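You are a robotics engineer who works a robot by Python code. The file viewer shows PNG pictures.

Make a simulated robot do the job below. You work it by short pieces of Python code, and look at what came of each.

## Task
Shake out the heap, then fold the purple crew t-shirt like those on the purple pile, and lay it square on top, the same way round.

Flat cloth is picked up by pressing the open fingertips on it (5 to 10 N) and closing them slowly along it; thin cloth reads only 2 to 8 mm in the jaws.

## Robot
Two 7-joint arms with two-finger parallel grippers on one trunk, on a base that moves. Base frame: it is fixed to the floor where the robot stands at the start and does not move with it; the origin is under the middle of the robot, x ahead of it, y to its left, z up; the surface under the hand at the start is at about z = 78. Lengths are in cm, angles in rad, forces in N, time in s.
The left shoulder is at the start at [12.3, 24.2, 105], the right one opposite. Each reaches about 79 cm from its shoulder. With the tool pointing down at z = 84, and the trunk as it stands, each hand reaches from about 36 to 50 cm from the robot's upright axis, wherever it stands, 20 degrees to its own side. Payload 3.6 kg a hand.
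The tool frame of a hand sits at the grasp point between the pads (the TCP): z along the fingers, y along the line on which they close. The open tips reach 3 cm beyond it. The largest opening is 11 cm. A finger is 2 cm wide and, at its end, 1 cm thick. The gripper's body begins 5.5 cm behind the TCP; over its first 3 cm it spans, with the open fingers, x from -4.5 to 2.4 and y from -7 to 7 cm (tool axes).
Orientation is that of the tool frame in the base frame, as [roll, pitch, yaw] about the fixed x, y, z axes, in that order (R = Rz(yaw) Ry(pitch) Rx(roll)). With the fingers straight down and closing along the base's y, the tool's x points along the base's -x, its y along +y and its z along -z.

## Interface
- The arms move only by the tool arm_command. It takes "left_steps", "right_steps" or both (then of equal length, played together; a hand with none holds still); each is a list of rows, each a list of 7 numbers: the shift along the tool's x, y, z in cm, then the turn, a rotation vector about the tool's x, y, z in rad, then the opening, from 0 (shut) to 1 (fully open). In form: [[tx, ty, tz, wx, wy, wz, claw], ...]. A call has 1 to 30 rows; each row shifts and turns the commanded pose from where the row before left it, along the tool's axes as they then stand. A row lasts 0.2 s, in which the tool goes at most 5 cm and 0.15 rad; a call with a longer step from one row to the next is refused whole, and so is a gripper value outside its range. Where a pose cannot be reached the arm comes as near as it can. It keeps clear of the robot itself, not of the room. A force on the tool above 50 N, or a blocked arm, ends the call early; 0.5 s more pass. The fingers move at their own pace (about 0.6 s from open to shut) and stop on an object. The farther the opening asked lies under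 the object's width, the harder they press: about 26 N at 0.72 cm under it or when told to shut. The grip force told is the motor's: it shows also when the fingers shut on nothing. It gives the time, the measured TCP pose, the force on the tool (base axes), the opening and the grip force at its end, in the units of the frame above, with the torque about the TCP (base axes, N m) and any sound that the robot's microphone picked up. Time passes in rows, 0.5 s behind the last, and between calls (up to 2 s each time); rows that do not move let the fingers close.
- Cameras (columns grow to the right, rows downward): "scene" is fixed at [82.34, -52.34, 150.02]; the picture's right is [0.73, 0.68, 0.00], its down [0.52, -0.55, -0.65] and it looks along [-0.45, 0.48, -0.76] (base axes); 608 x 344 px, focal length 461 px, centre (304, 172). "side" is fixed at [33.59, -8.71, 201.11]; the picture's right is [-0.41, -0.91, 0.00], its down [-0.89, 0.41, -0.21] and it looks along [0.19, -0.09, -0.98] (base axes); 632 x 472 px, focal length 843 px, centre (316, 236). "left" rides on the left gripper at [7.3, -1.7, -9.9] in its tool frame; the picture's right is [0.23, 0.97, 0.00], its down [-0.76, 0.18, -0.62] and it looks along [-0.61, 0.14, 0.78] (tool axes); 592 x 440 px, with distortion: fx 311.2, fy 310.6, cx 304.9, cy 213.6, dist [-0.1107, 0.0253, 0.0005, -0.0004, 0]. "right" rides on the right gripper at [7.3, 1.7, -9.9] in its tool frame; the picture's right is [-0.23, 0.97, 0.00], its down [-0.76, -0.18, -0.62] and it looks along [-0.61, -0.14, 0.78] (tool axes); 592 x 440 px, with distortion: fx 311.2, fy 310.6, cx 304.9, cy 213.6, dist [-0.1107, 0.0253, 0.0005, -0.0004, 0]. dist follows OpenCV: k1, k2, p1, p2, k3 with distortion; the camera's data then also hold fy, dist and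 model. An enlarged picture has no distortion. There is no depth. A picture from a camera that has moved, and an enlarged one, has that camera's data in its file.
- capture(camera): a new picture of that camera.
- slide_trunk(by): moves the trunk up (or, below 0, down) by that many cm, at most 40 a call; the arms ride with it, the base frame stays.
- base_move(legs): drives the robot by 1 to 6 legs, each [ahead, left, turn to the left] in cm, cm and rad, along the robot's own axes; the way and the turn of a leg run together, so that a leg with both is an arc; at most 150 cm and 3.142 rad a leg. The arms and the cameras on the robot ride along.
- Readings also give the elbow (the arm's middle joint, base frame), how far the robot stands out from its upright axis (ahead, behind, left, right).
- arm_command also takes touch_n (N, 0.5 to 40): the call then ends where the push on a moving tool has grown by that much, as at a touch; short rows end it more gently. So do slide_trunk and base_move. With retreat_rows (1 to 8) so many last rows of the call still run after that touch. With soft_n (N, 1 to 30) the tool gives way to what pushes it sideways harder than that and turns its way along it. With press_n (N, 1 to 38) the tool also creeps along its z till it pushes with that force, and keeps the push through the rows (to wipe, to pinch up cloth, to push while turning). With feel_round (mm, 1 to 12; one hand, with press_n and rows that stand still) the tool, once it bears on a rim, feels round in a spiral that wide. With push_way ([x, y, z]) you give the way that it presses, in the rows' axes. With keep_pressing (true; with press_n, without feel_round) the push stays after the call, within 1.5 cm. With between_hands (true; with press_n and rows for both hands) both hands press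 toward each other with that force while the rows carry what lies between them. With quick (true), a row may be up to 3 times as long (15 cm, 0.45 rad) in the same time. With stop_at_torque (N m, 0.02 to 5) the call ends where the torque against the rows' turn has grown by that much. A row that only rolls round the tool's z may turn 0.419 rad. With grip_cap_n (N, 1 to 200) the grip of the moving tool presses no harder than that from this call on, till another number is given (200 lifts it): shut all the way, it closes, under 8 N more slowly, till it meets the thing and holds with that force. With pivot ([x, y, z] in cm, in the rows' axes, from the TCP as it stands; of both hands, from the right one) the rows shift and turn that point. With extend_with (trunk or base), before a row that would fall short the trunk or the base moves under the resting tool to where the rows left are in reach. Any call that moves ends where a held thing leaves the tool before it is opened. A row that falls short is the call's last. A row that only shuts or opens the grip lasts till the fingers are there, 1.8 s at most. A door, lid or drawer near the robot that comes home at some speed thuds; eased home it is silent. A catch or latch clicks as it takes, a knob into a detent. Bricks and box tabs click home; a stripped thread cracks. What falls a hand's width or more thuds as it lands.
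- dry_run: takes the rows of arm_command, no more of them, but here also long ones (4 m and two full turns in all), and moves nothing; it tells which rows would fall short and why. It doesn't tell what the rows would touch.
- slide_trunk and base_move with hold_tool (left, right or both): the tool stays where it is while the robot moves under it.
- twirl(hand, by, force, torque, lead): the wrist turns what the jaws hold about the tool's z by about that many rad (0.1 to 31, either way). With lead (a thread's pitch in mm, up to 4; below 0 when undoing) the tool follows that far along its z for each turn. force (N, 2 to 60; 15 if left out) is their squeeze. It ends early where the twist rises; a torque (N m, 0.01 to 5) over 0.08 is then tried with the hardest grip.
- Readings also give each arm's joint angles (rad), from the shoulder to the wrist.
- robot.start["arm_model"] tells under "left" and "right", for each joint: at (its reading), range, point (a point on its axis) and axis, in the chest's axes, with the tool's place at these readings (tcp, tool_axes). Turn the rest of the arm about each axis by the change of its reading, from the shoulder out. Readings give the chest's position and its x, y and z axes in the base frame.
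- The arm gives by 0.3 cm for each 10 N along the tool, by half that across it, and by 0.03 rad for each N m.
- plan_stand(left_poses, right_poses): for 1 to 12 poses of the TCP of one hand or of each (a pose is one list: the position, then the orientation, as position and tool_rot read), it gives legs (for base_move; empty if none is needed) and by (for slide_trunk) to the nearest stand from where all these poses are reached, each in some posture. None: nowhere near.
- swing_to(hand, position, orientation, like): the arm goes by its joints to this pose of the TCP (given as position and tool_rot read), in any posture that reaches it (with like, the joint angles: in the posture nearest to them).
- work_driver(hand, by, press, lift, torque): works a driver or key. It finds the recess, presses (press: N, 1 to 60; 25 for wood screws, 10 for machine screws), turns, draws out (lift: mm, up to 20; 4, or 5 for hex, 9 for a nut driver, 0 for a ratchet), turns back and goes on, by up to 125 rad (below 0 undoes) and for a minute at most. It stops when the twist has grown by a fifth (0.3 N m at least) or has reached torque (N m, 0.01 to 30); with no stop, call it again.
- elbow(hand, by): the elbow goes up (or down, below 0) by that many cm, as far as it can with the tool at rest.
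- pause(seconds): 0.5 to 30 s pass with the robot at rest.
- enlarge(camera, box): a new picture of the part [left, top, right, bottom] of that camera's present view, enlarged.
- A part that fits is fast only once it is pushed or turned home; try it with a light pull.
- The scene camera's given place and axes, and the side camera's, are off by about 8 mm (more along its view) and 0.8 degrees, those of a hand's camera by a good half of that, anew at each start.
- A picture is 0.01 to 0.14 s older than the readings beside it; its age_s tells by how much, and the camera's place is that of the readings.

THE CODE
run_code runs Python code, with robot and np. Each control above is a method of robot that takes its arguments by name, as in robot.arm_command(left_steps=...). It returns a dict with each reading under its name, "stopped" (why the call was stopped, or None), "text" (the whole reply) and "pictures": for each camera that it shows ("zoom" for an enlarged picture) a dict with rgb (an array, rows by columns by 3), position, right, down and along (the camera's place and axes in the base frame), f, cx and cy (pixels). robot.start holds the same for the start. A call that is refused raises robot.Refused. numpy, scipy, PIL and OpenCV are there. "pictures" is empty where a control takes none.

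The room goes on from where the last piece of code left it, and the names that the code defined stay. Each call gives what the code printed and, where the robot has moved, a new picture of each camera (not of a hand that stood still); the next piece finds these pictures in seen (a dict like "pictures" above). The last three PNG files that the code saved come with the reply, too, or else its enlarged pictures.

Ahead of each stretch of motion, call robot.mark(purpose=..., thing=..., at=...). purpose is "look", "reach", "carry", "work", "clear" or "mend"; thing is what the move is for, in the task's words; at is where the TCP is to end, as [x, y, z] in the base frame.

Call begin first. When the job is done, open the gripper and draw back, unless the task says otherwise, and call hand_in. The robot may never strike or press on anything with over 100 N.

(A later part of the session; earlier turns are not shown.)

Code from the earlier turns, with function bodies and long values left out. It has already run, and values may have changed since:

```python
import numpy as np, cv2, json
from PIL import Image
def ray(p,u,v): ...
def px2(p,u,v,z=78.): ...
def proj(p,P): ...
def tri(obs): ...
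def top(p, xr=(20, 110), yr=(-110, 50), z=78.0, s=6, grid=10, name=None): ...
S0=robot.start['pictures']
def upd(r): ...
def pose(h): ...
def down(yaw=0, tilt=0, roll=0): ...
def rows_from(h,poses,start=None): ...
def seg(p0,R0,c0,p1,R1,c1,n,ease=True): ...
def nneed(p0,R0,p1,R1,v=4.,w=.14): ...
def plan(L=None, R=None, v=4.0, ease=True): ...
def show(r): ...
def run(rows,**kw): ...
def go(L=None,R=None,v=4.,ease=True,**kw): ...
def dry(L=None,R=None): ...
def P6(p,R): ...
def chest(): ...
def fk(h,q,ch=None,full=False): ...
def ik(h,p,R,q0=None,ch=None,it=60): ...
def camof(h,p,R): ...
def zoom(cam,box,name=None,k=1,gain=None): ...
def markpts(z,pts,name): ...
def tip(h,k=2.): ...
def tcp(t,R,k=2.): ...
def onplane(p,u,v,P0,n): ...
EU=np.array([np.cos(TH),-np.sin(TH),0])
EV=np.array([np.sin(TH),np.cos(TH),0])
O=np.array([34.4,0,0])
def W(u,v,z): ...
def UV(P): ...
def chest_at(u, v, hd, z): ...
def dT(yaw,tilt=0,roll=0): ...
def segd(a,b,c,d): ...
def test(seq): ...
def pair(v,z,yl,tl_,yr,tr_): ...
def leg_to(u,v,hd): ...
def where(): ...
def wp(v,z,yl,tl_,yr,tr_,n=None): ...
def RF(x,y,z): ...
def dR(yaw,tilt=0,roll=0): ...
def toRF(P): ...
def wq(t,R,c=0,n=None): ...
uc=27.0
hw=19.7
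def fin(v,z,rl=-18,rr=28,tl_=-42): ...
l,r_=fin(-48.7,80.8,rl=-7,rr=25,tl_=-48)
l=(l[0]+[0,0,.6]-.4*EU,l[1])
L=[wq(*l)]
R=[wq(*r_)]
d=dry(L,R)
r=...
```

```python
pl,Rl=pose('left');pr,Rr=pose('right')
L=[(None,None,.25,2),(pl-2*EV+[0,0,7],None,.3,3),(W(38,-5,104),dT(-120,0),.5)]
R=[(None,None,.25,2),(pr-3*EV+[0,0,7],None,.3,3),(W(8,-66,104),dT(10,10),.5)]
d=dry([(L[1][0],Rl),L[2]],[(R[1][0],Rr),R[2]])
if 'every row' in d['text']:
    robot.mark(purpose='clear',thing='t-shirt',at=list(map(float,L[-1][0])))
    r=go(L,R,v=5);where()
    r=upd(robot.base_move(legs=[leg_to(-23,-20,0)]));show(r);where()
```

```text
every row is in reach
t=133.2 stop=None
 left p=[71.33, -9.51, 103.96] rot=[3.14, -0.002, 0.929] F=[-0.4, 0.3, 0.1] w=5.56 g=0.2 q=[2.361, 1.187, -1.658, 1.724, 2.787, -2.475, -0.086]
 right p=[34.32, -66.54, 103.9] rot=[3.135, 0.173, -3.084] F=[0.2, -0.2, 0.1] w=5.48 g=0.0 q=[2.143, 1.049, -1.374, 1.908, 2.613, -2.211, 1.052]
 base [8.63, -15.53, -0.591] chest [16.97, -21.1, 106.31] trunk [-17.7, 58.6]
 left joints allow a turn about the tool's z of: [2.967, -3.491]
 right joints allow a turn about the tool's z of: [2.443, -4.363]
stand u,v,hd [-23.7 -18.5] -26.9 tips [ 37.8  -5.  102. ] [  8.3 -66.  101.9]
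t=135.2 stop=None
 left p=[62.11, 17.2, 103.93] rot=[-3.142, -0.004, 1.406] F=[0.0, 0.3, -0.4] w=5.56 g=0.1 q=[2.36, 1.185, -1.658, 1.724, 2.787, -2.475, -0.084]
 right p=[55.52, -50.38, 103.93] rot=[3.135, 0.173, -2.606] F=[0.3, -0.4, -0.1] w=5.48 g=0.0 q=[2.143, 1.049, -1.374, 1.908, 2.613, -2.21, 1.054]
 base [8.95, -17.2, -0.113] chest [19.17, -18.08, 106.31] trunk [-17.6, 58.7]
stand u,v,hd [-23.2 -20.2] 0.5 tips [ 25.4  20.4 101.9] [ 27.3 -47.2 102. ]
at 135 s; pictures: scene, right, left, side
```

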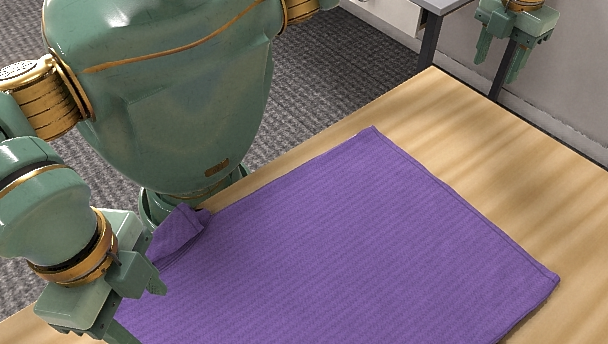

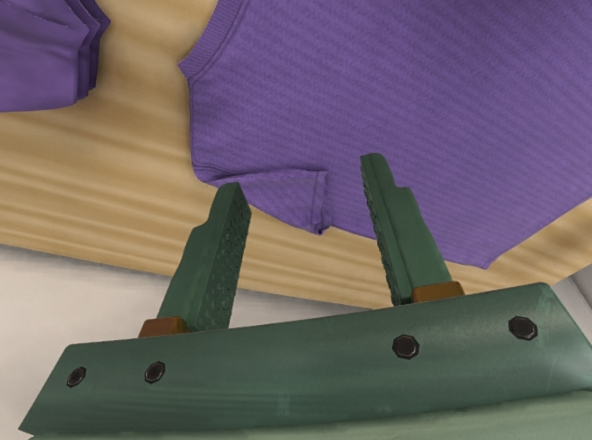

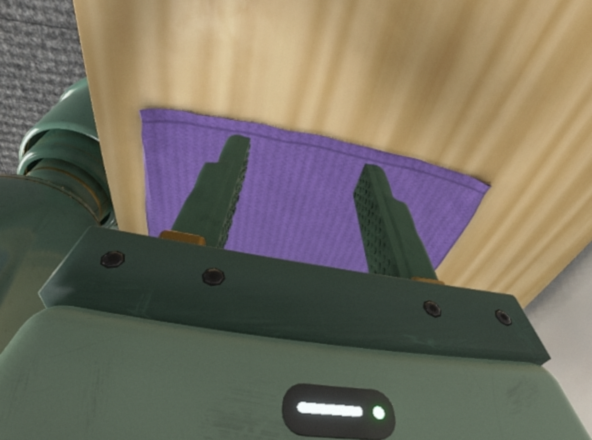

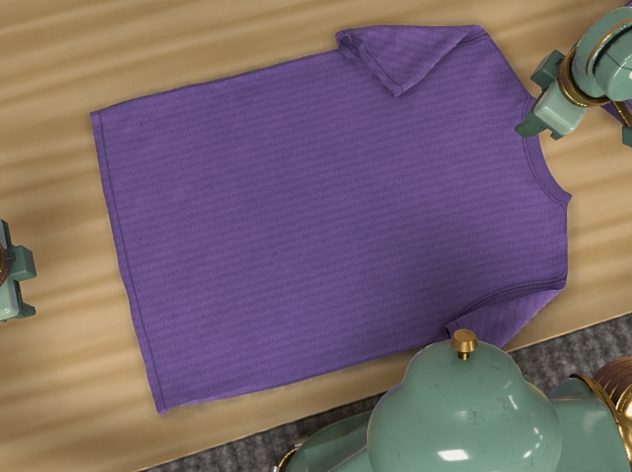

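```python
def ttop(p,ur=(-8,66),vr=(-66,26),z=78.4,s=12,grid=5,name=None,gain=None,alpha=.22):
    us=ur[1]-np.arange(int((ur[1]-ur[0])*s))/s; vs=vr[1]-np.arange(int((vr[1]-vr[0])*s))/s
    U,V=np.meshgrid(us,vs,indexing='ij'); P=O+U[...,None]*EU+V[...,None]*EV+np.array([0,0,z])
    u,v=proj(p,P); im=cv2.remap(np.ascontiguousarray(p['rgb']),u.astype('f4'),v.astype('f4'),cv2.INTER_CUBIC)
    if gain:
        lab=cv2.cvtColor(im,cv2.COLOR_RGB2LAB); lab[...,0]=cv2.createCLAHE(gain,(4,4)).apply(lab[...,0]); im=cv2.cvtColor(lab,cv2.COLOR_LAB2RGB)
    if grid:
        ov=im.copy();gu=np.arange(np.ceil(ur[0]/grid)*grid,ur[1]+.1,grid);gv=np.arange(np.ceil(vr[0]/grid)*grid,vr[1]+.1,grid)
        for x in gu: r=int(round((ur[1]-x)*s)); cv2.line(ov,(0,r),(im.shape[1],r),(255,255,255),1)
        for y in gv: c=int(round((vr[1]-y)*s)); cv2.line(ov,(c,0),(c,im.shape[0]),(255,255,255),1)
        im=cv2.addWeighted(ov,alpha,im,1-alpha,0)
        for x in gu: cv2.putText(im,'%d'%x,(2,int((ur[1]-x)*s)-2),0,.45,(0,255,255),1)
        for y in gv: cv2.putText(im,'%d'%y,(int((vr[1]-y)*s)+2,12),0,.45,(0,255,255),1)
    if name: Image.fromarray(im).save(name)
    return im
FL=dict(seen)
ttop(seen['side'],name='a.png');ttop(seen['scene'],name='b.png',s=9);ttop(seen['right'],name='c.png',s=9)
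def uvp(p,u,v,z=78.4): return np.round(UV(px2(p,u,v,z))[:2],1)
for nm,d in[('hem far',dict(side=(91,113),scene=(560,277),left=(490,185),right=(487,268))),('hem near',dict(side=(161,414),scene=(373,126),left=(141,109))),('neck far',dict(side=(531,97),right=(179,65))),('neck near',dict(side=(571,196))),('sh far',dict(side=(483,27),right=(197,178))),('sh near',dict(side=(566,286))),('cuff far',dict(side=(396,97),right=(327,171)))]:
    print(nm,{c:uvp(seen[c],*x).tolist() for c,x in d.items()}, np.round(UV(tri([(seen[c],*x) for c,x in d.items()])[0]),1) if len(d)>1 else '')
```

```text
hem far {'side': [53.8, 10.5], 'scene': [53.1, 11.8], 'left': [54.0, 10.1], 'right': [54.3, 12.2]} [53.2 10.5 79.5]
hem near {'side': [7.0, 12.3], 'scene': [6.2, 14.0], 'left': [7.2, 12.3]} [ 7.2 12.5 79.5]
neck far {'side': [35.9, -54.8], 'right': [36.0, -56.9]} [ 37.9 -57.2  73.6]
neck near {'side': [19.3, -55.0]} 
sh far {'side': [49.1, -51.7], 'right': [51.7, -51.9]} [ 48.4 -51.3  81.2]
sh near {'side': [6.8, -49.3]} 
cuff far {'side': [42.2, -35.0], 'right': [43.4, -35.0]} [ 42.5 -35.1  78.8]
at 135 s; pictures: a.png, b.png, c.png
```

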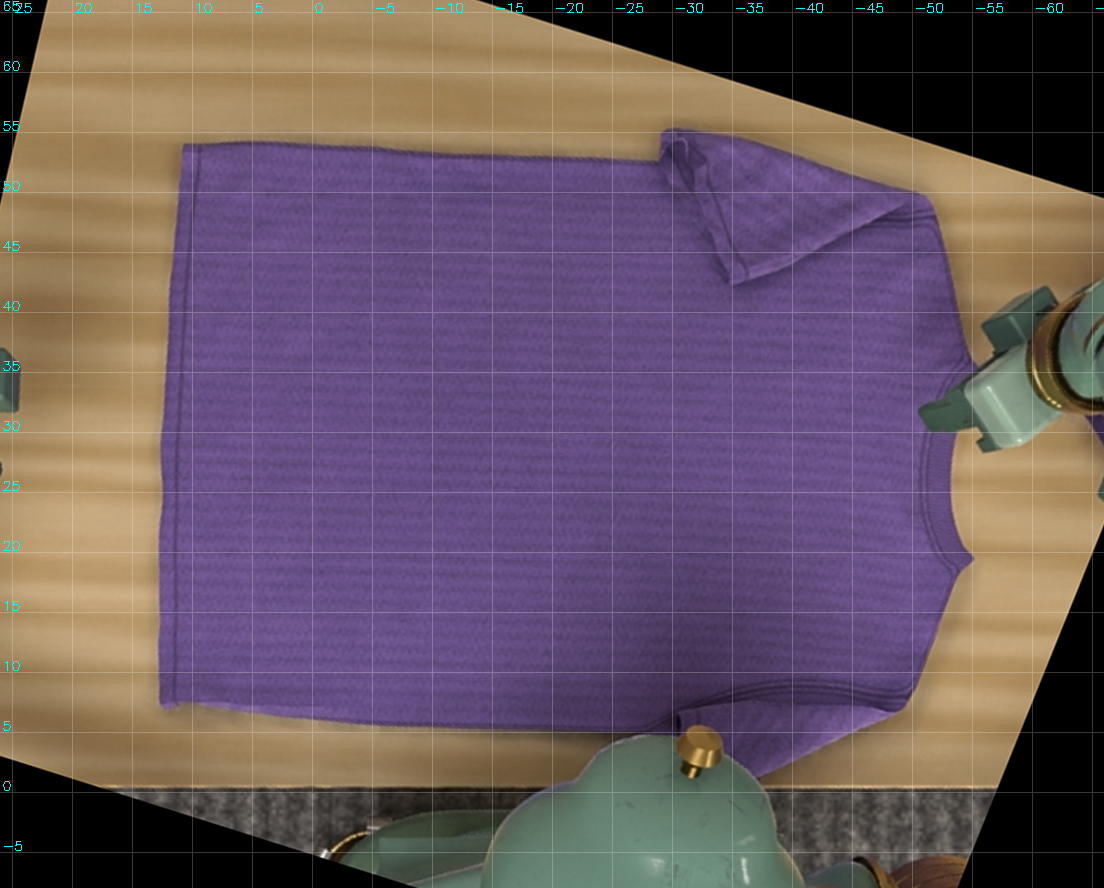

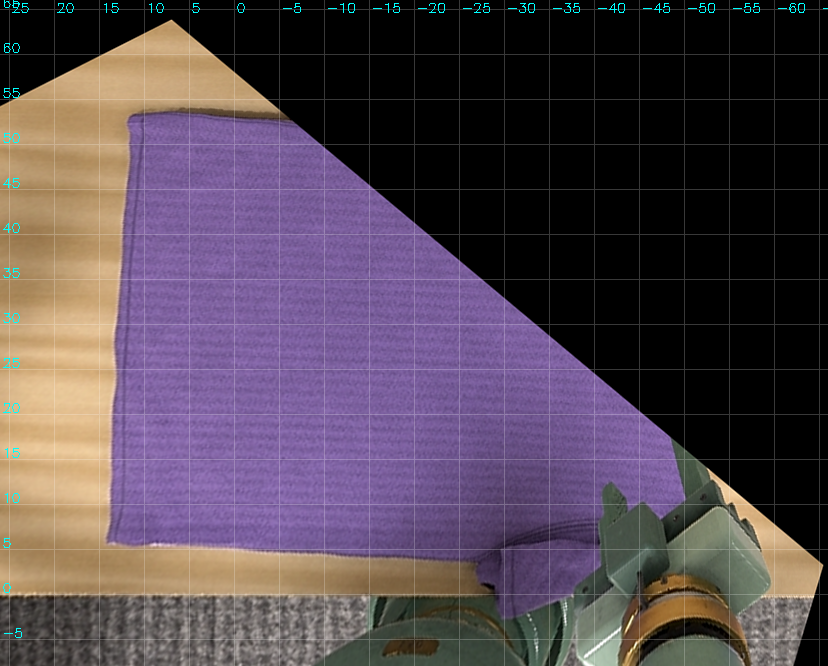

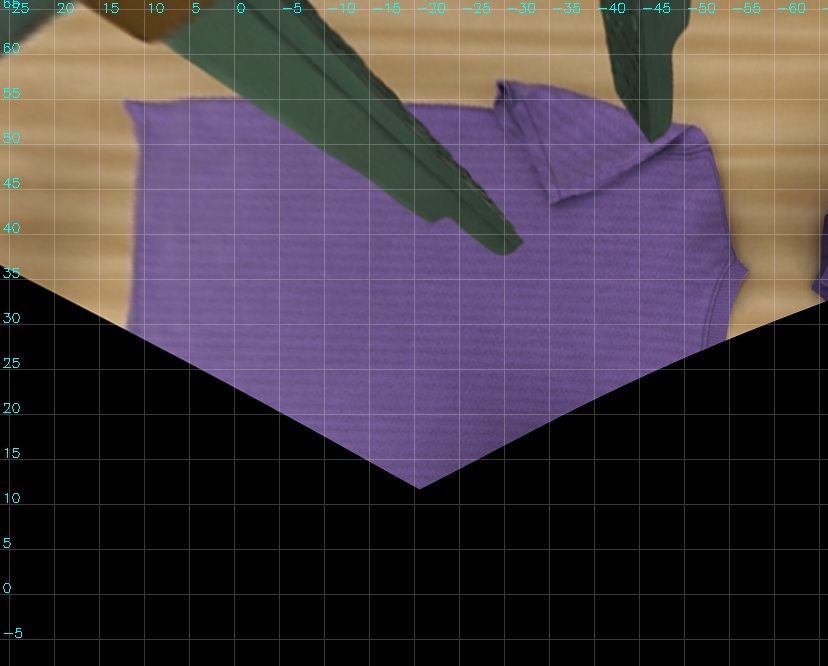

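```python
def tochest(p,c,C):
    q={k:v for k,v in p.items()};q['position']=C.T@(np.array(p['position'])-c)
    for k in('right','down','along'):q[k]=C.T@np.array(p[k])
    return q
c0=np.array(robot.start['chest position']);C0=np.array(robot.start['chest axes']).T;c1,C1=chest()
X,e=tri([(tochest(S0['scene'],c0,C0),254,107),(tochest(FL['scene'],c1,C1),217,167)]);print('logo',X,e,UV(c1+C1@X),toRF(c1+C1@X))
# column rims in the start picture
for nm,l,r_ in[('rim',(171,150),(279,140))]:
    o,d1=ray(S0['scene'],*l);o,d2=ray(S0['scene'],*r_)
    for d in(d1,d2):
        s=-(o[:2]-[.11,.16])@d[:2]/(d[:2]@d[:2]);P=o+s*d;print(nm,np.round(P,1),np.linalg.norm(P[:2]))
A=zoom('scene',[110,150,270,290],'a.png',2,2.5)
B=zoom('side',[310,0,510,130],'b.png',1.8,2.5)
Cc=zoom('left',[0,60,150,260],'c.png',1.5,2.5)
for ub in(-23,-20,-18):
    for ro in(0,8,15):
        ch=chest_at(ub,-19,0,106)
        print(ub,ro,[np.round(ik(h,W(u,v,81),dT(y,0,s*ro),None,ch,200)[i],2).tolist() for h,u,v,y,s in(('left',53.5,7.5,-90,1),('right',51.5,-44,90,-1)) for i in(0,1)])
```

```text
logo [ 14.10197807   0.52870815 -25.94544935] [np.float64(0.03514559429066825), np.float64(0.03514559429066209)] [ -6.66096412 -19.20242278  77.45370903] [16.52619212  0.81424359 77.45370903]
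rim [ -5.7 -12.9  56. ] 14.114751592227426
rim [11.5 12.6 53.1] 17.003796763187903
-23 0 [[1.74, 0.08, -0.56, 0.12, 1.06, -1.76, -1.03], 3.49, [1.59, 0.1, -0.39, 0.42, 1.04, -2.0, -0.84], 1.9]
-23 8 [[1.63, 0.14, -0.58, 0.36, 1.11, -1.77, -0.96], 1.51, [1.68, 0.18, -1.08, 0.38, 1.58, -1.72, -0.88], 0.01]
-23 15 [[1.71, 0.24, -1.35, 0.44, 1.73, -1.5, -0.94], 0.01, [1.58, 0.34, -1.07, 0.77, 1.52, -1.68, -0.72], 0.03]
-20 0 [[1.75, 0.06, -0.49, 0.06, 1.04, -1.79, -1.03], 1.29, [1.66, 0.22, -1.1, 0.48, 1.74, -1.94, -0.73], 0.01]
-20 8 [[1.72, 0.32, -1.4, 0.59, 1.86, -1.67, -0.8], 0.0, [1.58, 0.38, -1.09, 0.85, 1.66, -1.86, -0.6], 0.01]
-20 15 [[1.68, 0.45, -1.39, 0.87, 1.73, -1.55, -0.69], 0.01, [1.52, 0.47, -1.08, 1.05, 1.56, -1.76, -0.55], 0.0]
-18 0 [[1.74, 0.26, -1.44, 0.47, 2.01, -1.83, -0.79], 0.01, [1.6, 0.36, -1.11, 0.79, 1.81, -2.02, -0.54], 0.0]
-18 8 [[1.7, 0.44, -1.42, 0.85, 1.87, -1.69, -0.66], 0.0, [1.54, 0.46, -1.1, 1.04, 1.7, -1.9, -0.49], 0.03]
-18 15 [[1.67, 0.54, -1.41, 1.05, 1.73, -1.57, -0.59], 0.0, [1.49, 0.54, -1.09, 1.2, 1.59, -1.79, -0.46], 0.01]
at 135 s; pictures: a.png, b.png, c.png
```

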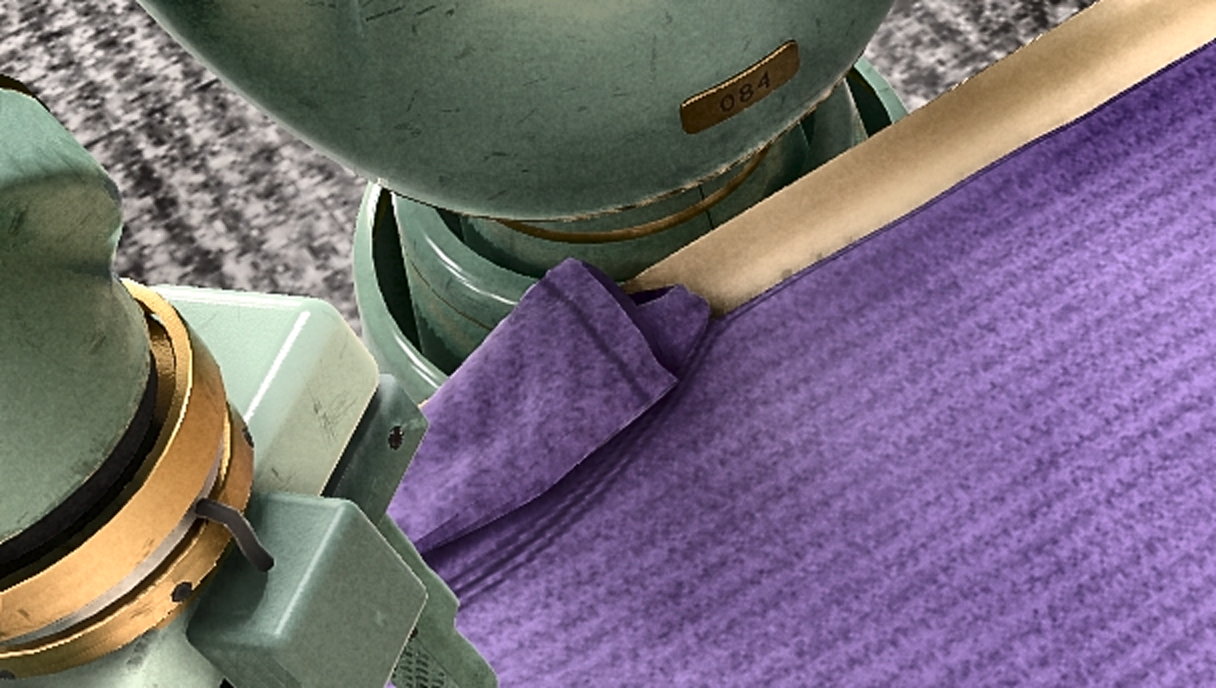

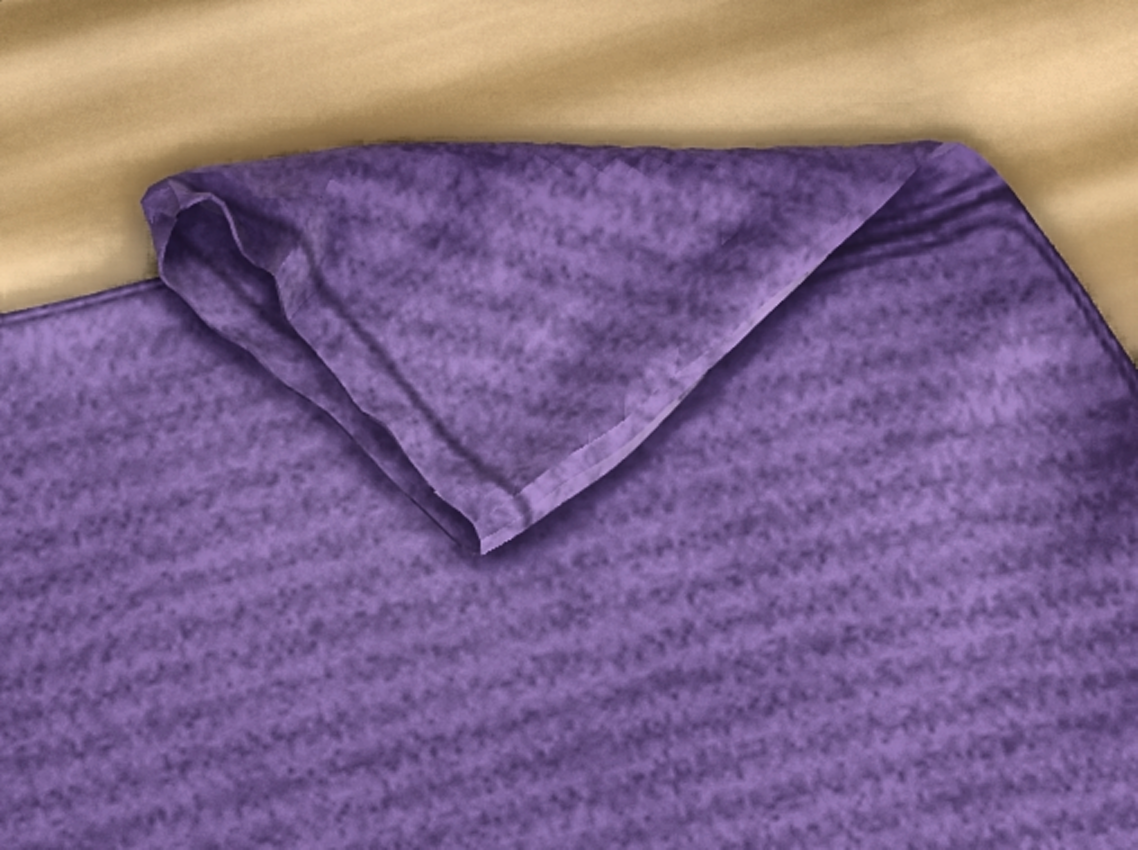

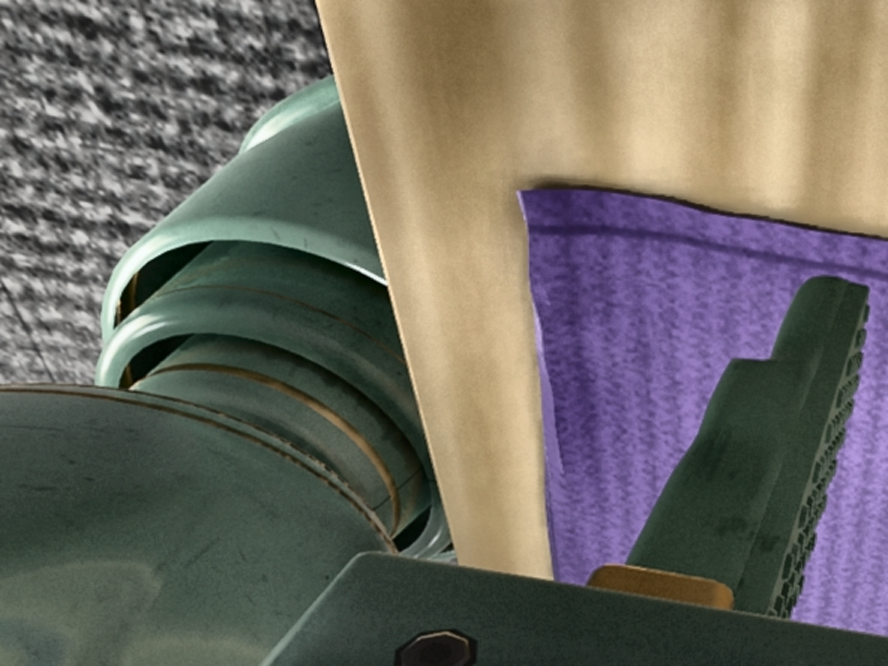

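```python
def hov(u,v,ztip,R,c,n=None): return (W(u,v,ztip)-3*R.apply([0,0,1]),R,c)+((n,) if n else ())
ch=chest_at(-33,-19,0,106.3)
for h,u,v,y,ro in[('left',6.7,9,-90,0),('right',5.5,-46.5,90,0),('left',2,9,-90,0),('right',1.5,-46.5,90,0),('left',16,9,-90,-30),('right',13,-46.5,90,30)]:
    print(h,np.round(ik(h,hov(u,v,79,dT(y,0,ro),0)[0],dT(y,0,ro),None,ch,200)[0],2))
robot.mark(purpose='reach',thing='near side of the t-shirt',at=list(map(float,W(6.7,9,87))))
r=upd(robot.base_move(legs=[leg_to(-33,-19,0)]));show(r);where()
L=[hov(6.7,9,84,dT(-90),.5)];R=[hov(5.5,-46.3,84,dT(90),.5)]
d=dry(L,R)
if 'every row' in d['text']:
    r=go(L,R,v=5);where()
```

```text
left [ 1.82  1.23 -1.72  2.36  1.97 -1.75  0.1 ]
right [ 1.46  1.24 -1.33  2.41  2.   -1.92  0.2 ]
left [ 1.92  1.3  -1.86  2.48  1.96 -1.71  0.14]
right [ 1.65  1.3  -1.57  2.48  2.   -1.82  0.19]
left [ 1.84  0.76 -1.79  1.45  2.67 -2.17 -0.13]
right [ 1.61  0.84 -1.46  1.61  2.68 -2.39  0.15]
t=136.7 stop=None
 left p=[52.62, 19.06, 103.98] rot=[3.14, -0.004, 1.4] F=[-0.6, 0.1, -0.5] w=5.56 g=0.0 q=[2.36, 1.185, -1.658, 1.724, 2.787, -2.475, -0.084]
 right p=[45.48, -48.46, 103.95] rot=[3.134, 0.174, -2.613] F=[0.3, 0.0, 0.5] w=5.48 g=0.1 q=[2.145, 1.049, -1.374, 1.908, 2.613, -2.21, 1.054]
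 base [-0.64, -14.76, -0.12] chest [9.42, -15.88, 106.33] trunk [-17.6, 58.7]
stand u,v,hd [-33.  -18.9] 0.1 tips [ 15.8  21.1 102. ] [ 17.1 -46.5 102. ]
every row is in reach
t=138.9 stop=None
 left p=[42.15, 8.06, 87.06] rot=[-3.141, -0.001, 1.448] F=[-0.4, 0.3, -0.1] w=5.56 g=0.1 q=[1.953, 1.232, -1.669, 2.375, 2.189, -1.874, 0.164]
 right p=[34.29, -46.74, 86.95] rot=[3.14, 0.002, -1.688] F=[0.1, -0.2, 0.3] w=5.48 g=0.0 q=[1.627, 1.25, -1.312, 2.423, 2.234, -2.028, 0.267]
 base [-0.64, -14.75, -0.12] chest [9.46, -15.91, 106.33] trunk [-17.6, 58.7]
 left joints allow a turn about the tool's z of: [3.316, -2.967]
 right joints allow a turn about the tool's z of: [2.793, -3.84]
stand u,v,hd [-33.  -18.9] 0.1 tips [ 6.7  8.9 85.1] [  5.5 -46.4  85. ]
at 139 s; pictures: scene, right, left, side
```

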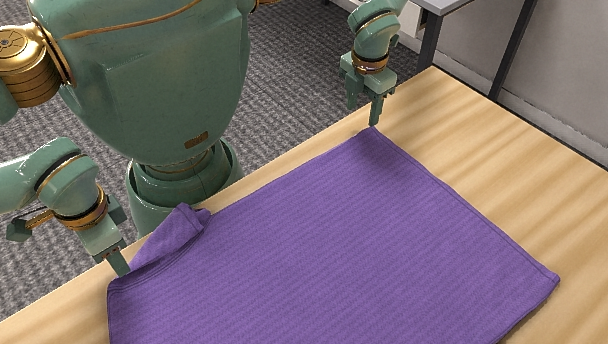

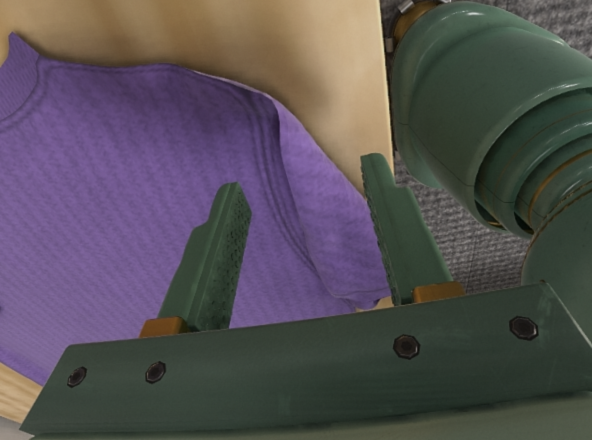

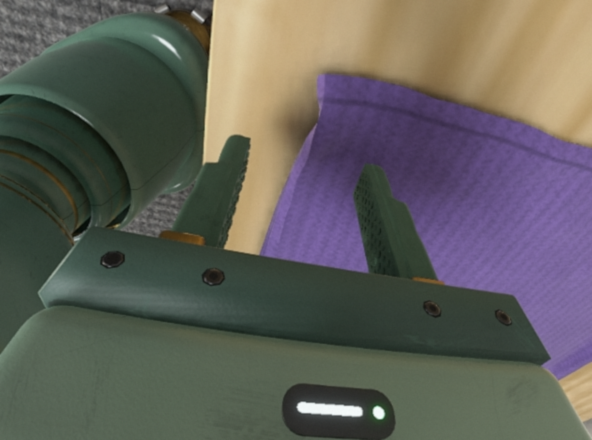

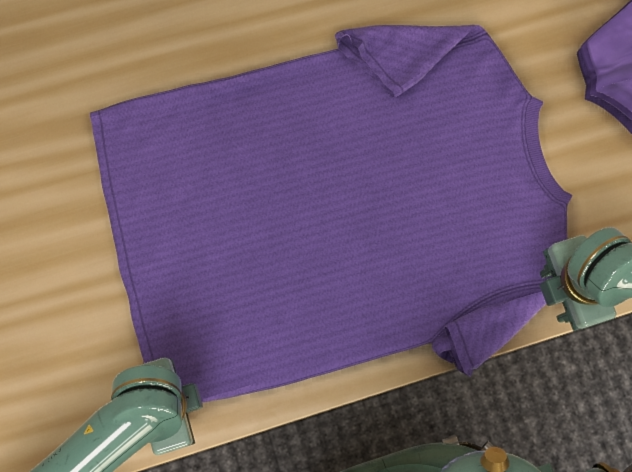

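```python
FL2=dict(seen)
a=ttop(seen['left'],ur=(-2,18),vr=(-4,16),z=78.6,s=30,grid=2)
b=ttop(seen['right'],ur=(-2,18),vr=(-56,-36),z=78.6,s=30,grid=2)
Image.fromarray(np.hstack([a,b])).save('a.png')
print(np.round(UV(tri([(seen['left'],319,74),(FL['side'],161,414),(FL['left'],141,109)])[0]),1))
print(np.round(UV(tri([(seen['right'],12,32),(FL['side'],571,196)])[0]),1))
print(uvp(seen['left'],210,60,78),uvp(seen['left'],205,160,78),uvp(seen['right'],381,20,78),uvp(seen['right'],390,150,78))
```

```text
[ 7.  12.2 78.2]
[ 19.4 -55.3  78.9]
[ 0.6 11.4] [0.6 4.7] [  0.2 -51.1] [  0.4 -43.1]
at 139 s; pictures: a.png
```

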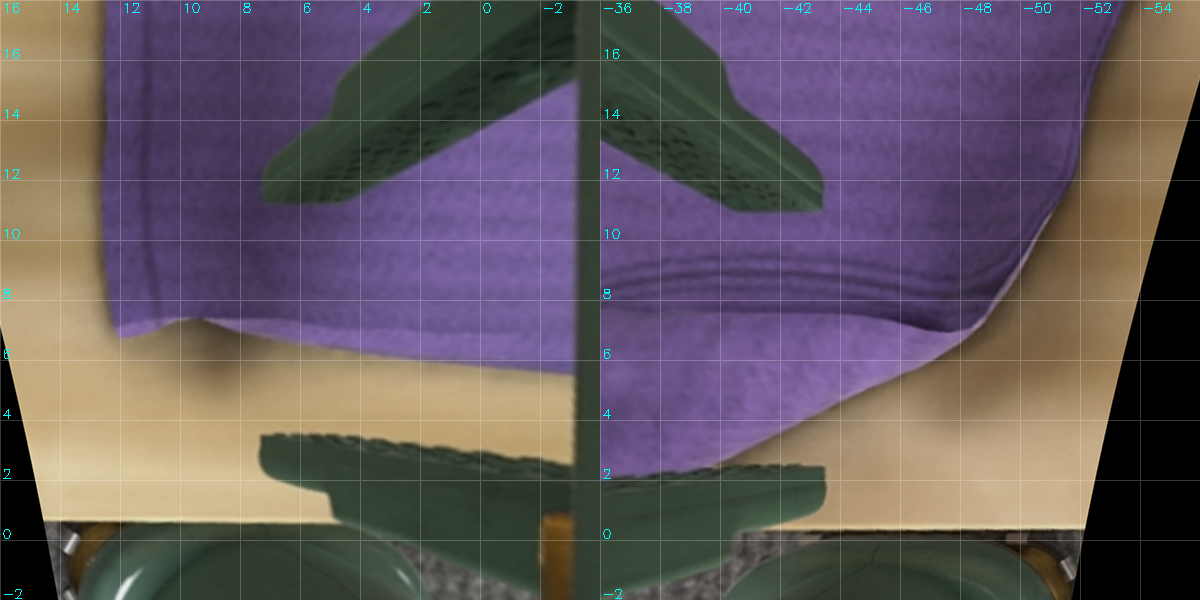

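```python
r=go(L=[hov(7.3,9,79.0,dT(-90),.5,3)],R=[hov(6.2,-45.8,79.0,dT(90),.5,3)])
z=[0,0,0,0,0,0]
r=run(dict(left_steps=[z+[.5]]*5,right_steps=[z+[.5]]*5),press_n=6);where()
```

```text
t=140.0 stop=None
 left p=[42.79, 8.08, 81.92] rot=[-3.14, 0.0, 1.448] F=[0.1, 0.4, -0.3] w=5.56 g=0.0 q=[1.798, 1.215, -1.698, 2.335, 1.974, -1.752, 0.096]
 right p=[35.04, -46.18, 82.04] rot=[-3.14, -0.007, -1.698] F=[0.1, -0.2, 0.4] w=5.48 g=0.2 q=[1.484, 1.204, -1.349, 2.388, 2.011, -1.93, 0.232]
 base [-0.64, -14.75, -0.12] chest [9.47, -15.91, 106.33] trunk [-17.6, 58.7]
 left joints allow a turn about the tool's z of: [3.142, -2.967]
 right joints allow a turn about the tool's z of: [2.793, -3.316]
t=141.4 stop=None
 left p=[42.72, 8.02, 81.27] rot=[3.134, 0.0, 1.448] F=[0.5, 0.9, 5.8] w=5.56 g=0.1 q=[1.777, 1.215, -1.7, 2.337, 1.937, -1.733, 0.094]
 right p=[35.0, -46.12, 81.14] rot=[-3.138, -0.007, -1.698] F=[0.4, -0.8, 2.0] w=5.51 g=0.7 q=[1.456, 1.199, -1.356, 2.384, 1.967, -1.909, 0.222]
 base [-0.64, -14.75, -0.12] chest [9.43, -15.91, 106.34] trunk [-17.6, 58.7]
 left joints allow a turn about the tool's z of: [3.142, -2.967]
 right joints allow a turn about the tool's z of: [2.793, -3.316]
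stand u,v,hd [-33.  -18.9] 0.1 tips [ 7.3  9.  79.3] [  6.2 -45.7  79.1]
at 141 s; pictures: scene, right, left, side
```

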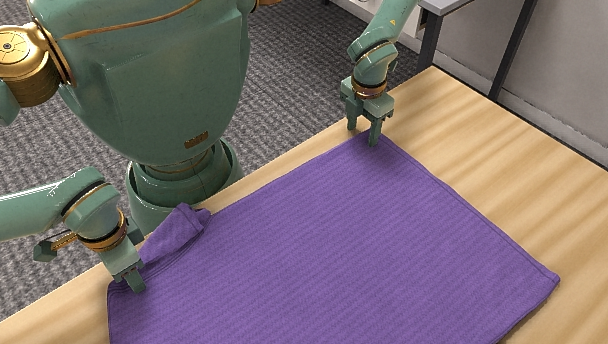

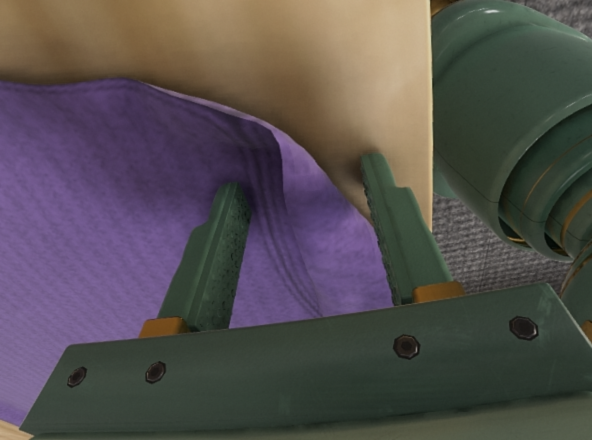

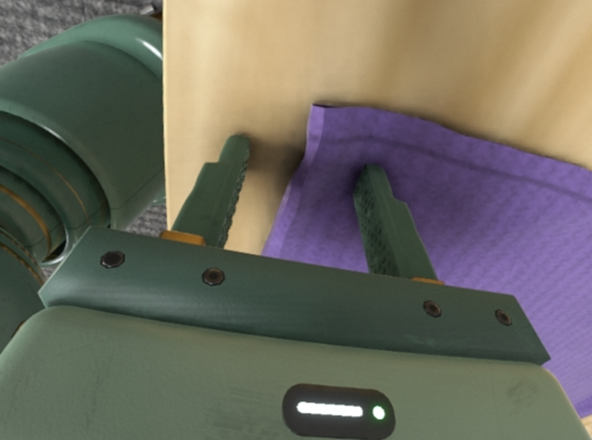

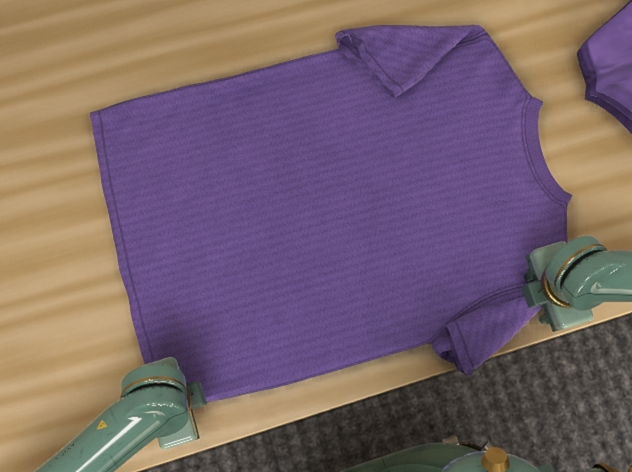

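```python
def pinch(c0,sl,sr,n=8,lead=2,press=5,hands=('left','right'),frac=1.):
    # sl,sr: +1/-1 tool-y side on which the finger stays put
    rows={}
    for h,s in(('left',sl),('right',sr)):
        if h not in hands: continue
        st=s*frac*(c0*11-.4)/2/n
        rows[h+'_steps']=[[0,0,0,0,0,0,c0]]*lead+[[0,st,0,0,0,0,c0*(1-i/n)] for i in range(1,n+1)]+[[0,0,0,0,0,0,0]]*2
    return run(rows,press_n=press)
print(pose('left')[1].apply([0,1,0])@EU,pose('right')[1].apply([0,1,0])@EU)
r=pinch(.5,+1,-1);where()
```

```text
0.9999702012002721 -0.9999768516044686
t=144.1 stop=None
 left p=[45.2, 7.76, 81.27] rot=[3.14, 0.003, 1.45] F=[-1.6, -0.2, 4.7] w=0.32 g=23.1 q=[1.777, 1.164, -1.684, 2.239, 1.963, -1.733, 0.045]
 right p=[37.44, -46.47, 81.11] rot=[-3.138, 0.002, -1.695] F=[-1.1, 0.2, 5.0] w=0.35 g=24.7 q=[1.464, 1.159, -1.342, 2.29, 1.983, -1.911, 0.164]
 base [-0.65, -14.75, -0.12] chest [9.41, -15.9, 106.33] trunk [-17.6, 58.7]
 left joints allow a turn about the tool's z of: [3.142, -2.967]
 right joints allow a turn about the tool's z of: [2.793, -3.665]
stand u,v,hd [-33.  -18.9] 0.1 tips [ 9.8  9.  79.3] [  8.7 -45.8  79.1]
at 144 s; pictures: scene, right, left, side
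```

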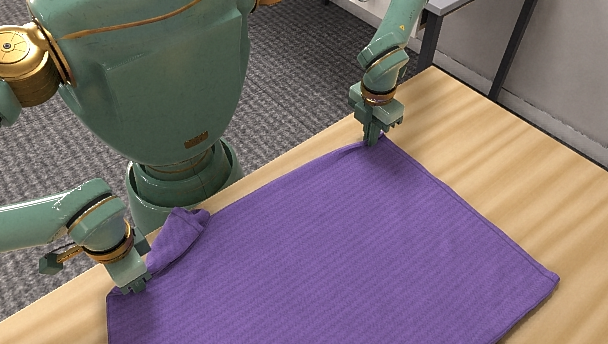

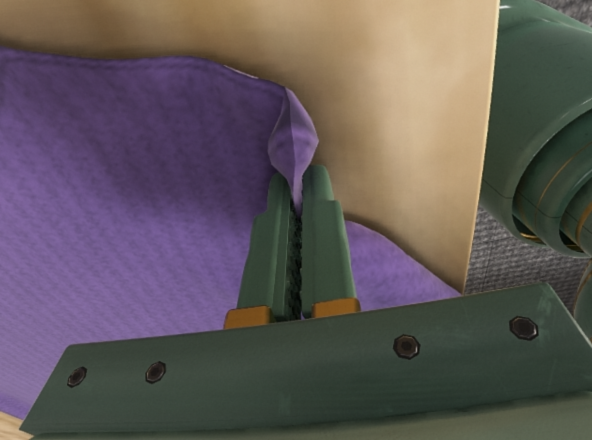

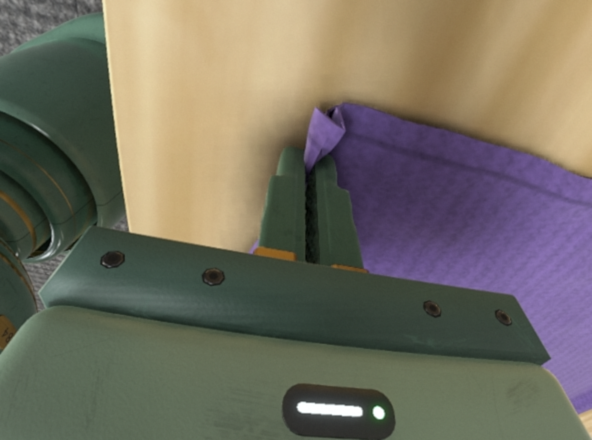

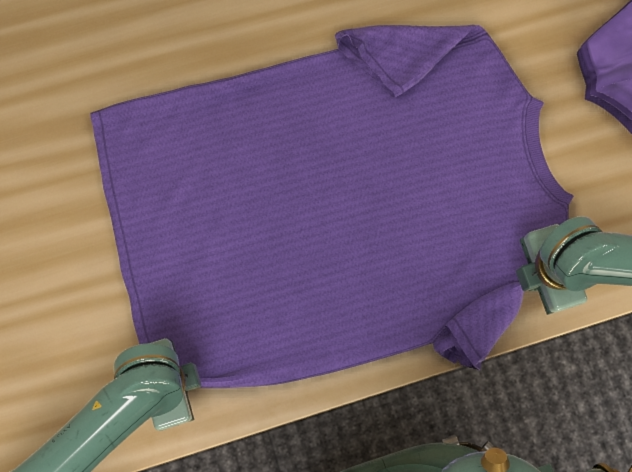

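```python
robot.mark(purpose='work',thing='fold the near side of the t-shirt',at=list(map(float,W(3,9.6,83))))
L=[hov(9.2,9.6,80,dT(-90),0,2),hov(3.0,9.6,80,dT(-90),0,5)];R=[hov(8.1,-46.4,80,dT(90),0,2),hov(2.0,-46.4,80,dT(90),0,5)]
d=dry(L,R)
if 'every row' in d['text']:
    r=go(L,R);where()
    ttop(robot.capture(camera='side')['pictures']['side'],name='a.png')
```

```text
right hand would fall short: row 2 (row 2: joint 4 at its end (1 is at the shoulder); short by 0.6 cm and 0.0 rad; the last pose is in reach with the trunk moved by 5.0 cm; with extend_with the robot looks for a place from which the rows are in reach)
at 144 s; pictures: scene, side
```

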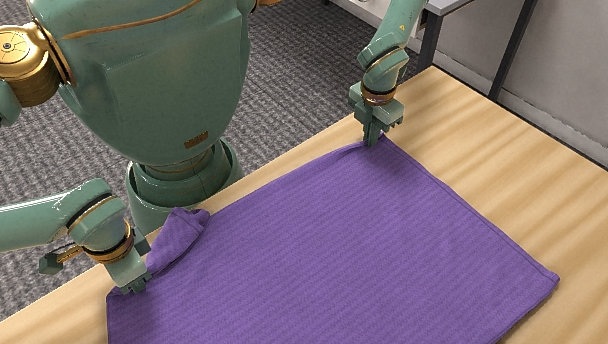

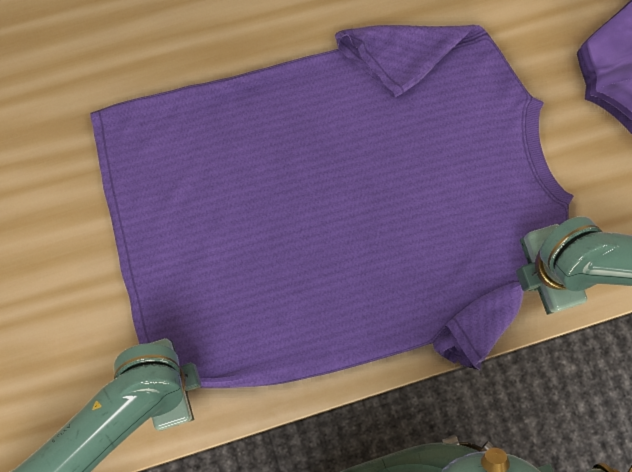

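```python
L=[hov(9.2,9.6,80,dT(-90),0,2),hov(3.0,9.6,80,dT(-90,0,-10),0,5)];R=[hov(8.1,-46.4,80,dT(90),0,2),hov(2.0,-46.4,80,dT(90,0,10),0,5)]
d=dry(L,R)
if 'every row' in d['text']:
    r=go(L,R);where()
    ttop(robot.capture(camera='side')['pictures']['side'],name='a.png')
```

```text
every row is in reach
t=146.0 stop=None
 left p=[39.12, 9.07, 82.85] rot=[-2.965, 0.0, 1.449] F=[0.0, -0.7, -0.3] w=0.32 g=23.2 q=[1.833, 1.243, -1.712, 2.353, 2.204, -1.868, 0.127]
 right p=[31.42, -46.36, 82.85] rot=[2.967, -0.009, -1.696] F=[0.4, 0.8, 0.1] w=0.32 g=23.6 q=[1.532, 1.232, -1.386, 2.398, 2.239, -2.018, 0.269]
 base [-0.64, -14.75, -0.12] chest [9.47, -15.93, 106.32] trunk [-17.6, 58.7]
 left joints allow a turn about the tool's z of: [3.665, -2.967]
 right joints allow a turn about the tool's z of: [2.793, -3.84]
stand u,v,hd [-33.  -18.9] 0.1 tips [ 3.2  9.6 80.9] [  2.3 -46.4  80.9]
at 147 s; pictures: scene, right, left, side, a.png
```

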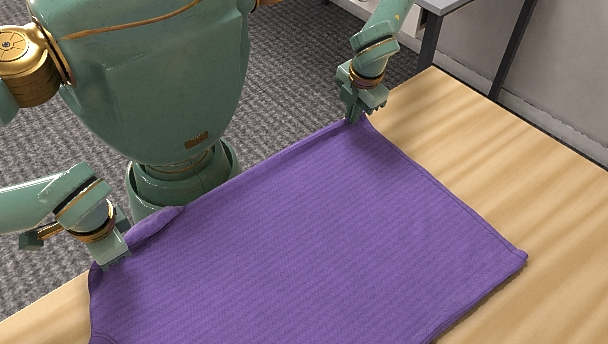

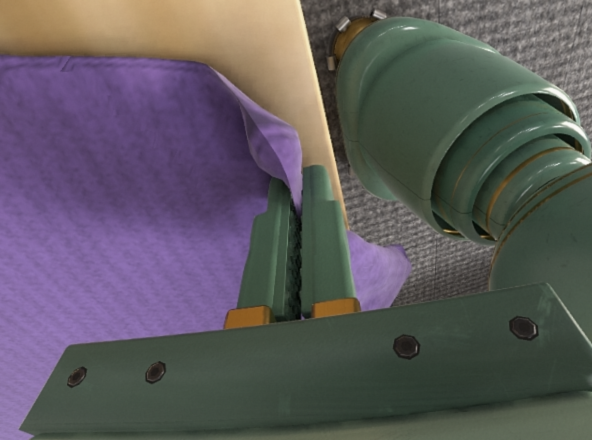

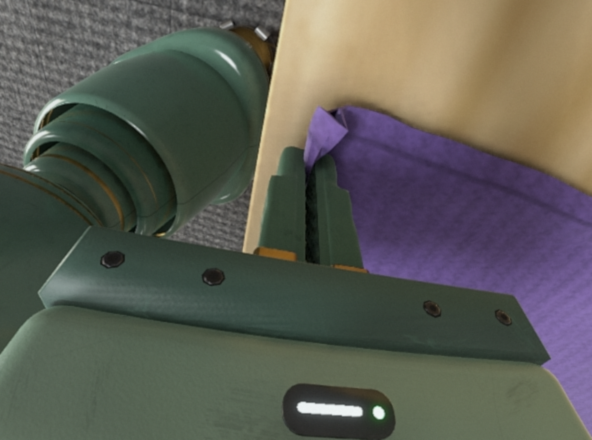

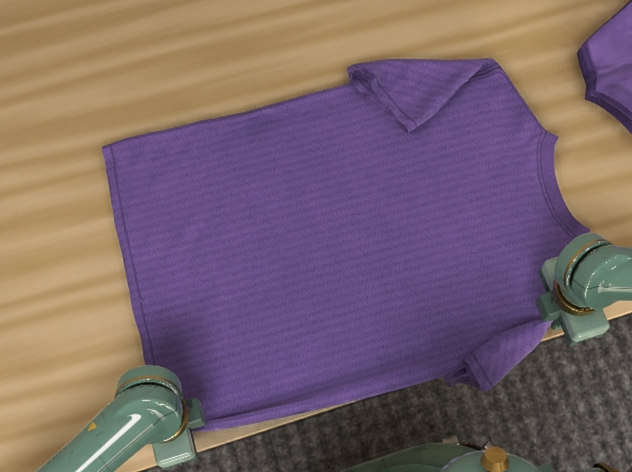

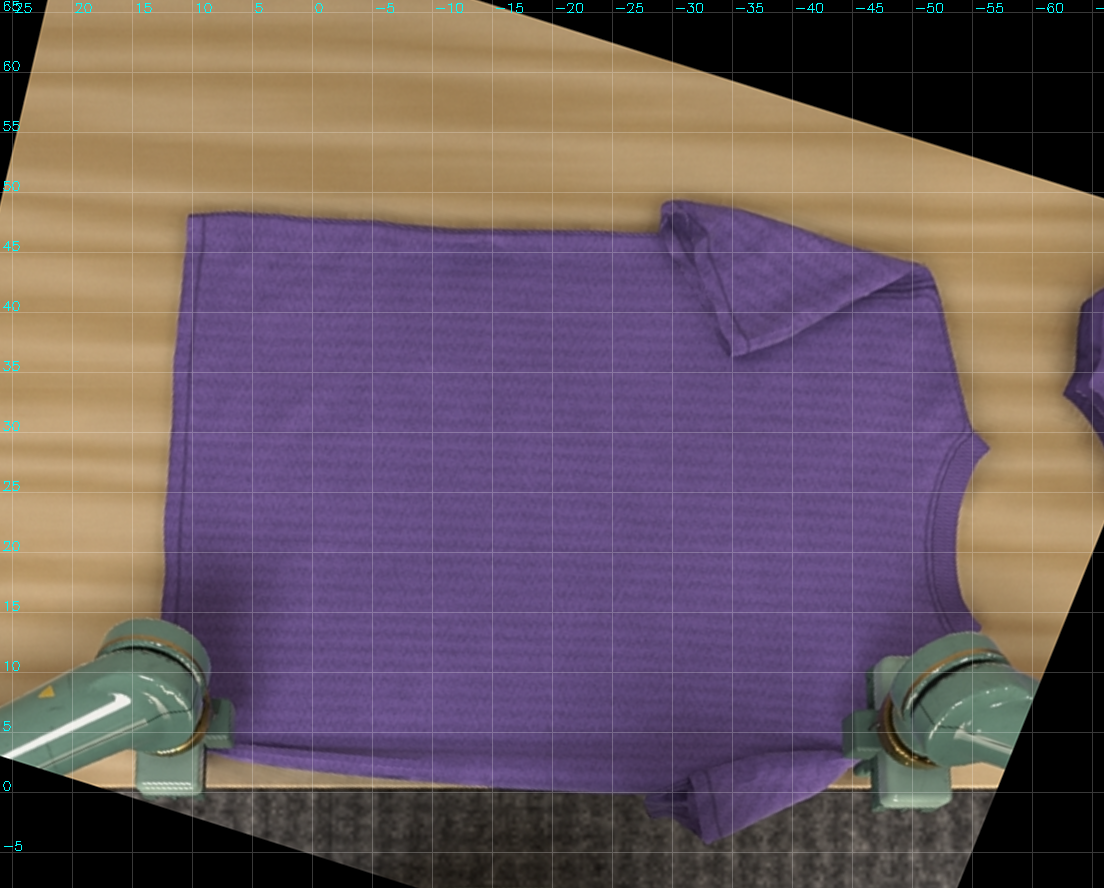

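```python
def arc(F,D,v0,v1,yaw,sgn,ro0,ro1,rs,zend=80.2,n=10,u0=None,end=None):
    # fold line F, flap D, moving in direction sgn along u
    out=[];end=F+sgn*(D-.8) if end is None else end;u0=F-sgn*D if u0 is None else u0
    c=(u0+end)/2;a_=(end-u0)/2
    for i in range(1,n+1):
        s=i/n;th=np.pi*s
        z=80+(zend-80)*s+(D-1.2)*np.sin(th)
        out.append(hov(c-a_*np.cos(th),v0+(v1-v0)*min(1,2*s),z,dT(yaw,0,rs*(ro0+(ro1-ro0)*s)),0,1))
    return out
L=arc(10.3,6.3,9.6,10.0,-90,1,10,38,-1,u0=3.0);R=arc(7.9,5.3,-46.4,-46.7,90,1,10,38,1,u0=2.1,end=12.3)
d=dry(L,R)
if 'every row' in d['text']:
    robot.mark(purpose='work',thing='fold the near side of the t-shirt',at=list(map(float,L[-1][0])))
    r=go(L,R);where()
    ttop(robot.capture(camera='side')['pictures']['side'],name='a.png',ur=(-8,55))
```

```text
left hand would fall short: row 10 (row 10: joint 5 at its end (1 is at the shoulder); short by 1.7 cm and 0.052 rad; another posture of the arm reaches the last pose; with extend_with the robot looks for a place from which the rows are in reach)
at 147 s; pictures: scene, side
```

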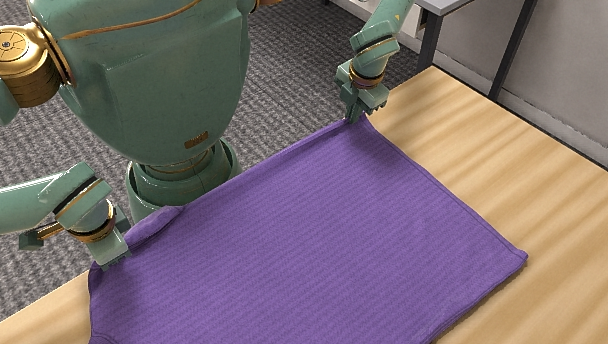

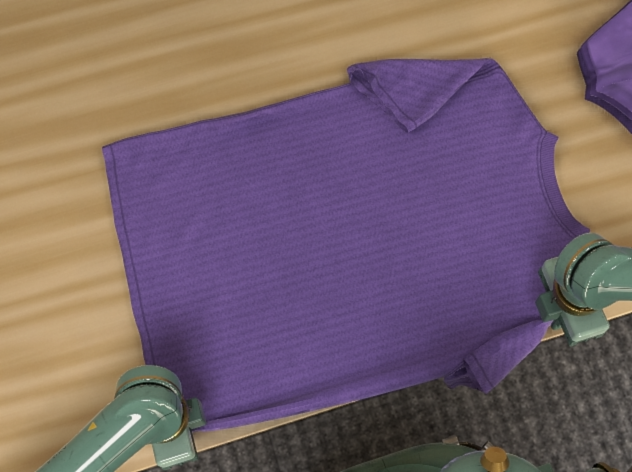

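```python
L=arc(10.3,6.3,9.6,10.0,-90,1,10,31,-1,u0=3.0);R=arc(7.9,5.3,-46.4,-46.7,90,1,10,33,1,u0=2.1,end=12.3)
d=dry(L,R)
if 'every row' in d['text']:
    robot.mark(purpose='work',thing='fold the near side of the t-shirt',at=list(map(float,L[-1][0])))
    r=go(L,R);where()
    ttop(robot.capture(camera='side')['pictures']['side'],name='a.png',ur=(-8,55))
```

```text
every row is in reach
t=149.8 stop=None
 left p=[52.83, 7.89, 82.7] rot=[-2.602, 0.0, 1.447] F=[-0.6, -1.3, -0.2] w=0.32 g=23.4 q=[1.843, 0.778, -1.77, 1.454, 2.724, -2.244, -0.094]
 right p=[42.6, -48.03, 82.66] rot=[2.567, 0.007, -1.693] F=[0.6, 0.9, 0.5] w=0.32 g=24.1 q=[1.682, 0.853, -1.548, 1.611, 2.77, -2.395, 0.141]
 base [-0.64, -14.75, -0.12] chest [9.49, -15.94, 106.32] trunk [-17.6, 58.7]
 left joints allow a turn about the tool's z of: [3.316, -3.491]
 right joints allow a turn about the tool's z of: [3.491, -3.316]
stand u,v,hd [-33.  -18.9] 0.1 tips [16.3 10.1 81. ] [ 12.9 -46.7  81. ]
at 150 s; pictures: scene, right, left, side, a.png
```

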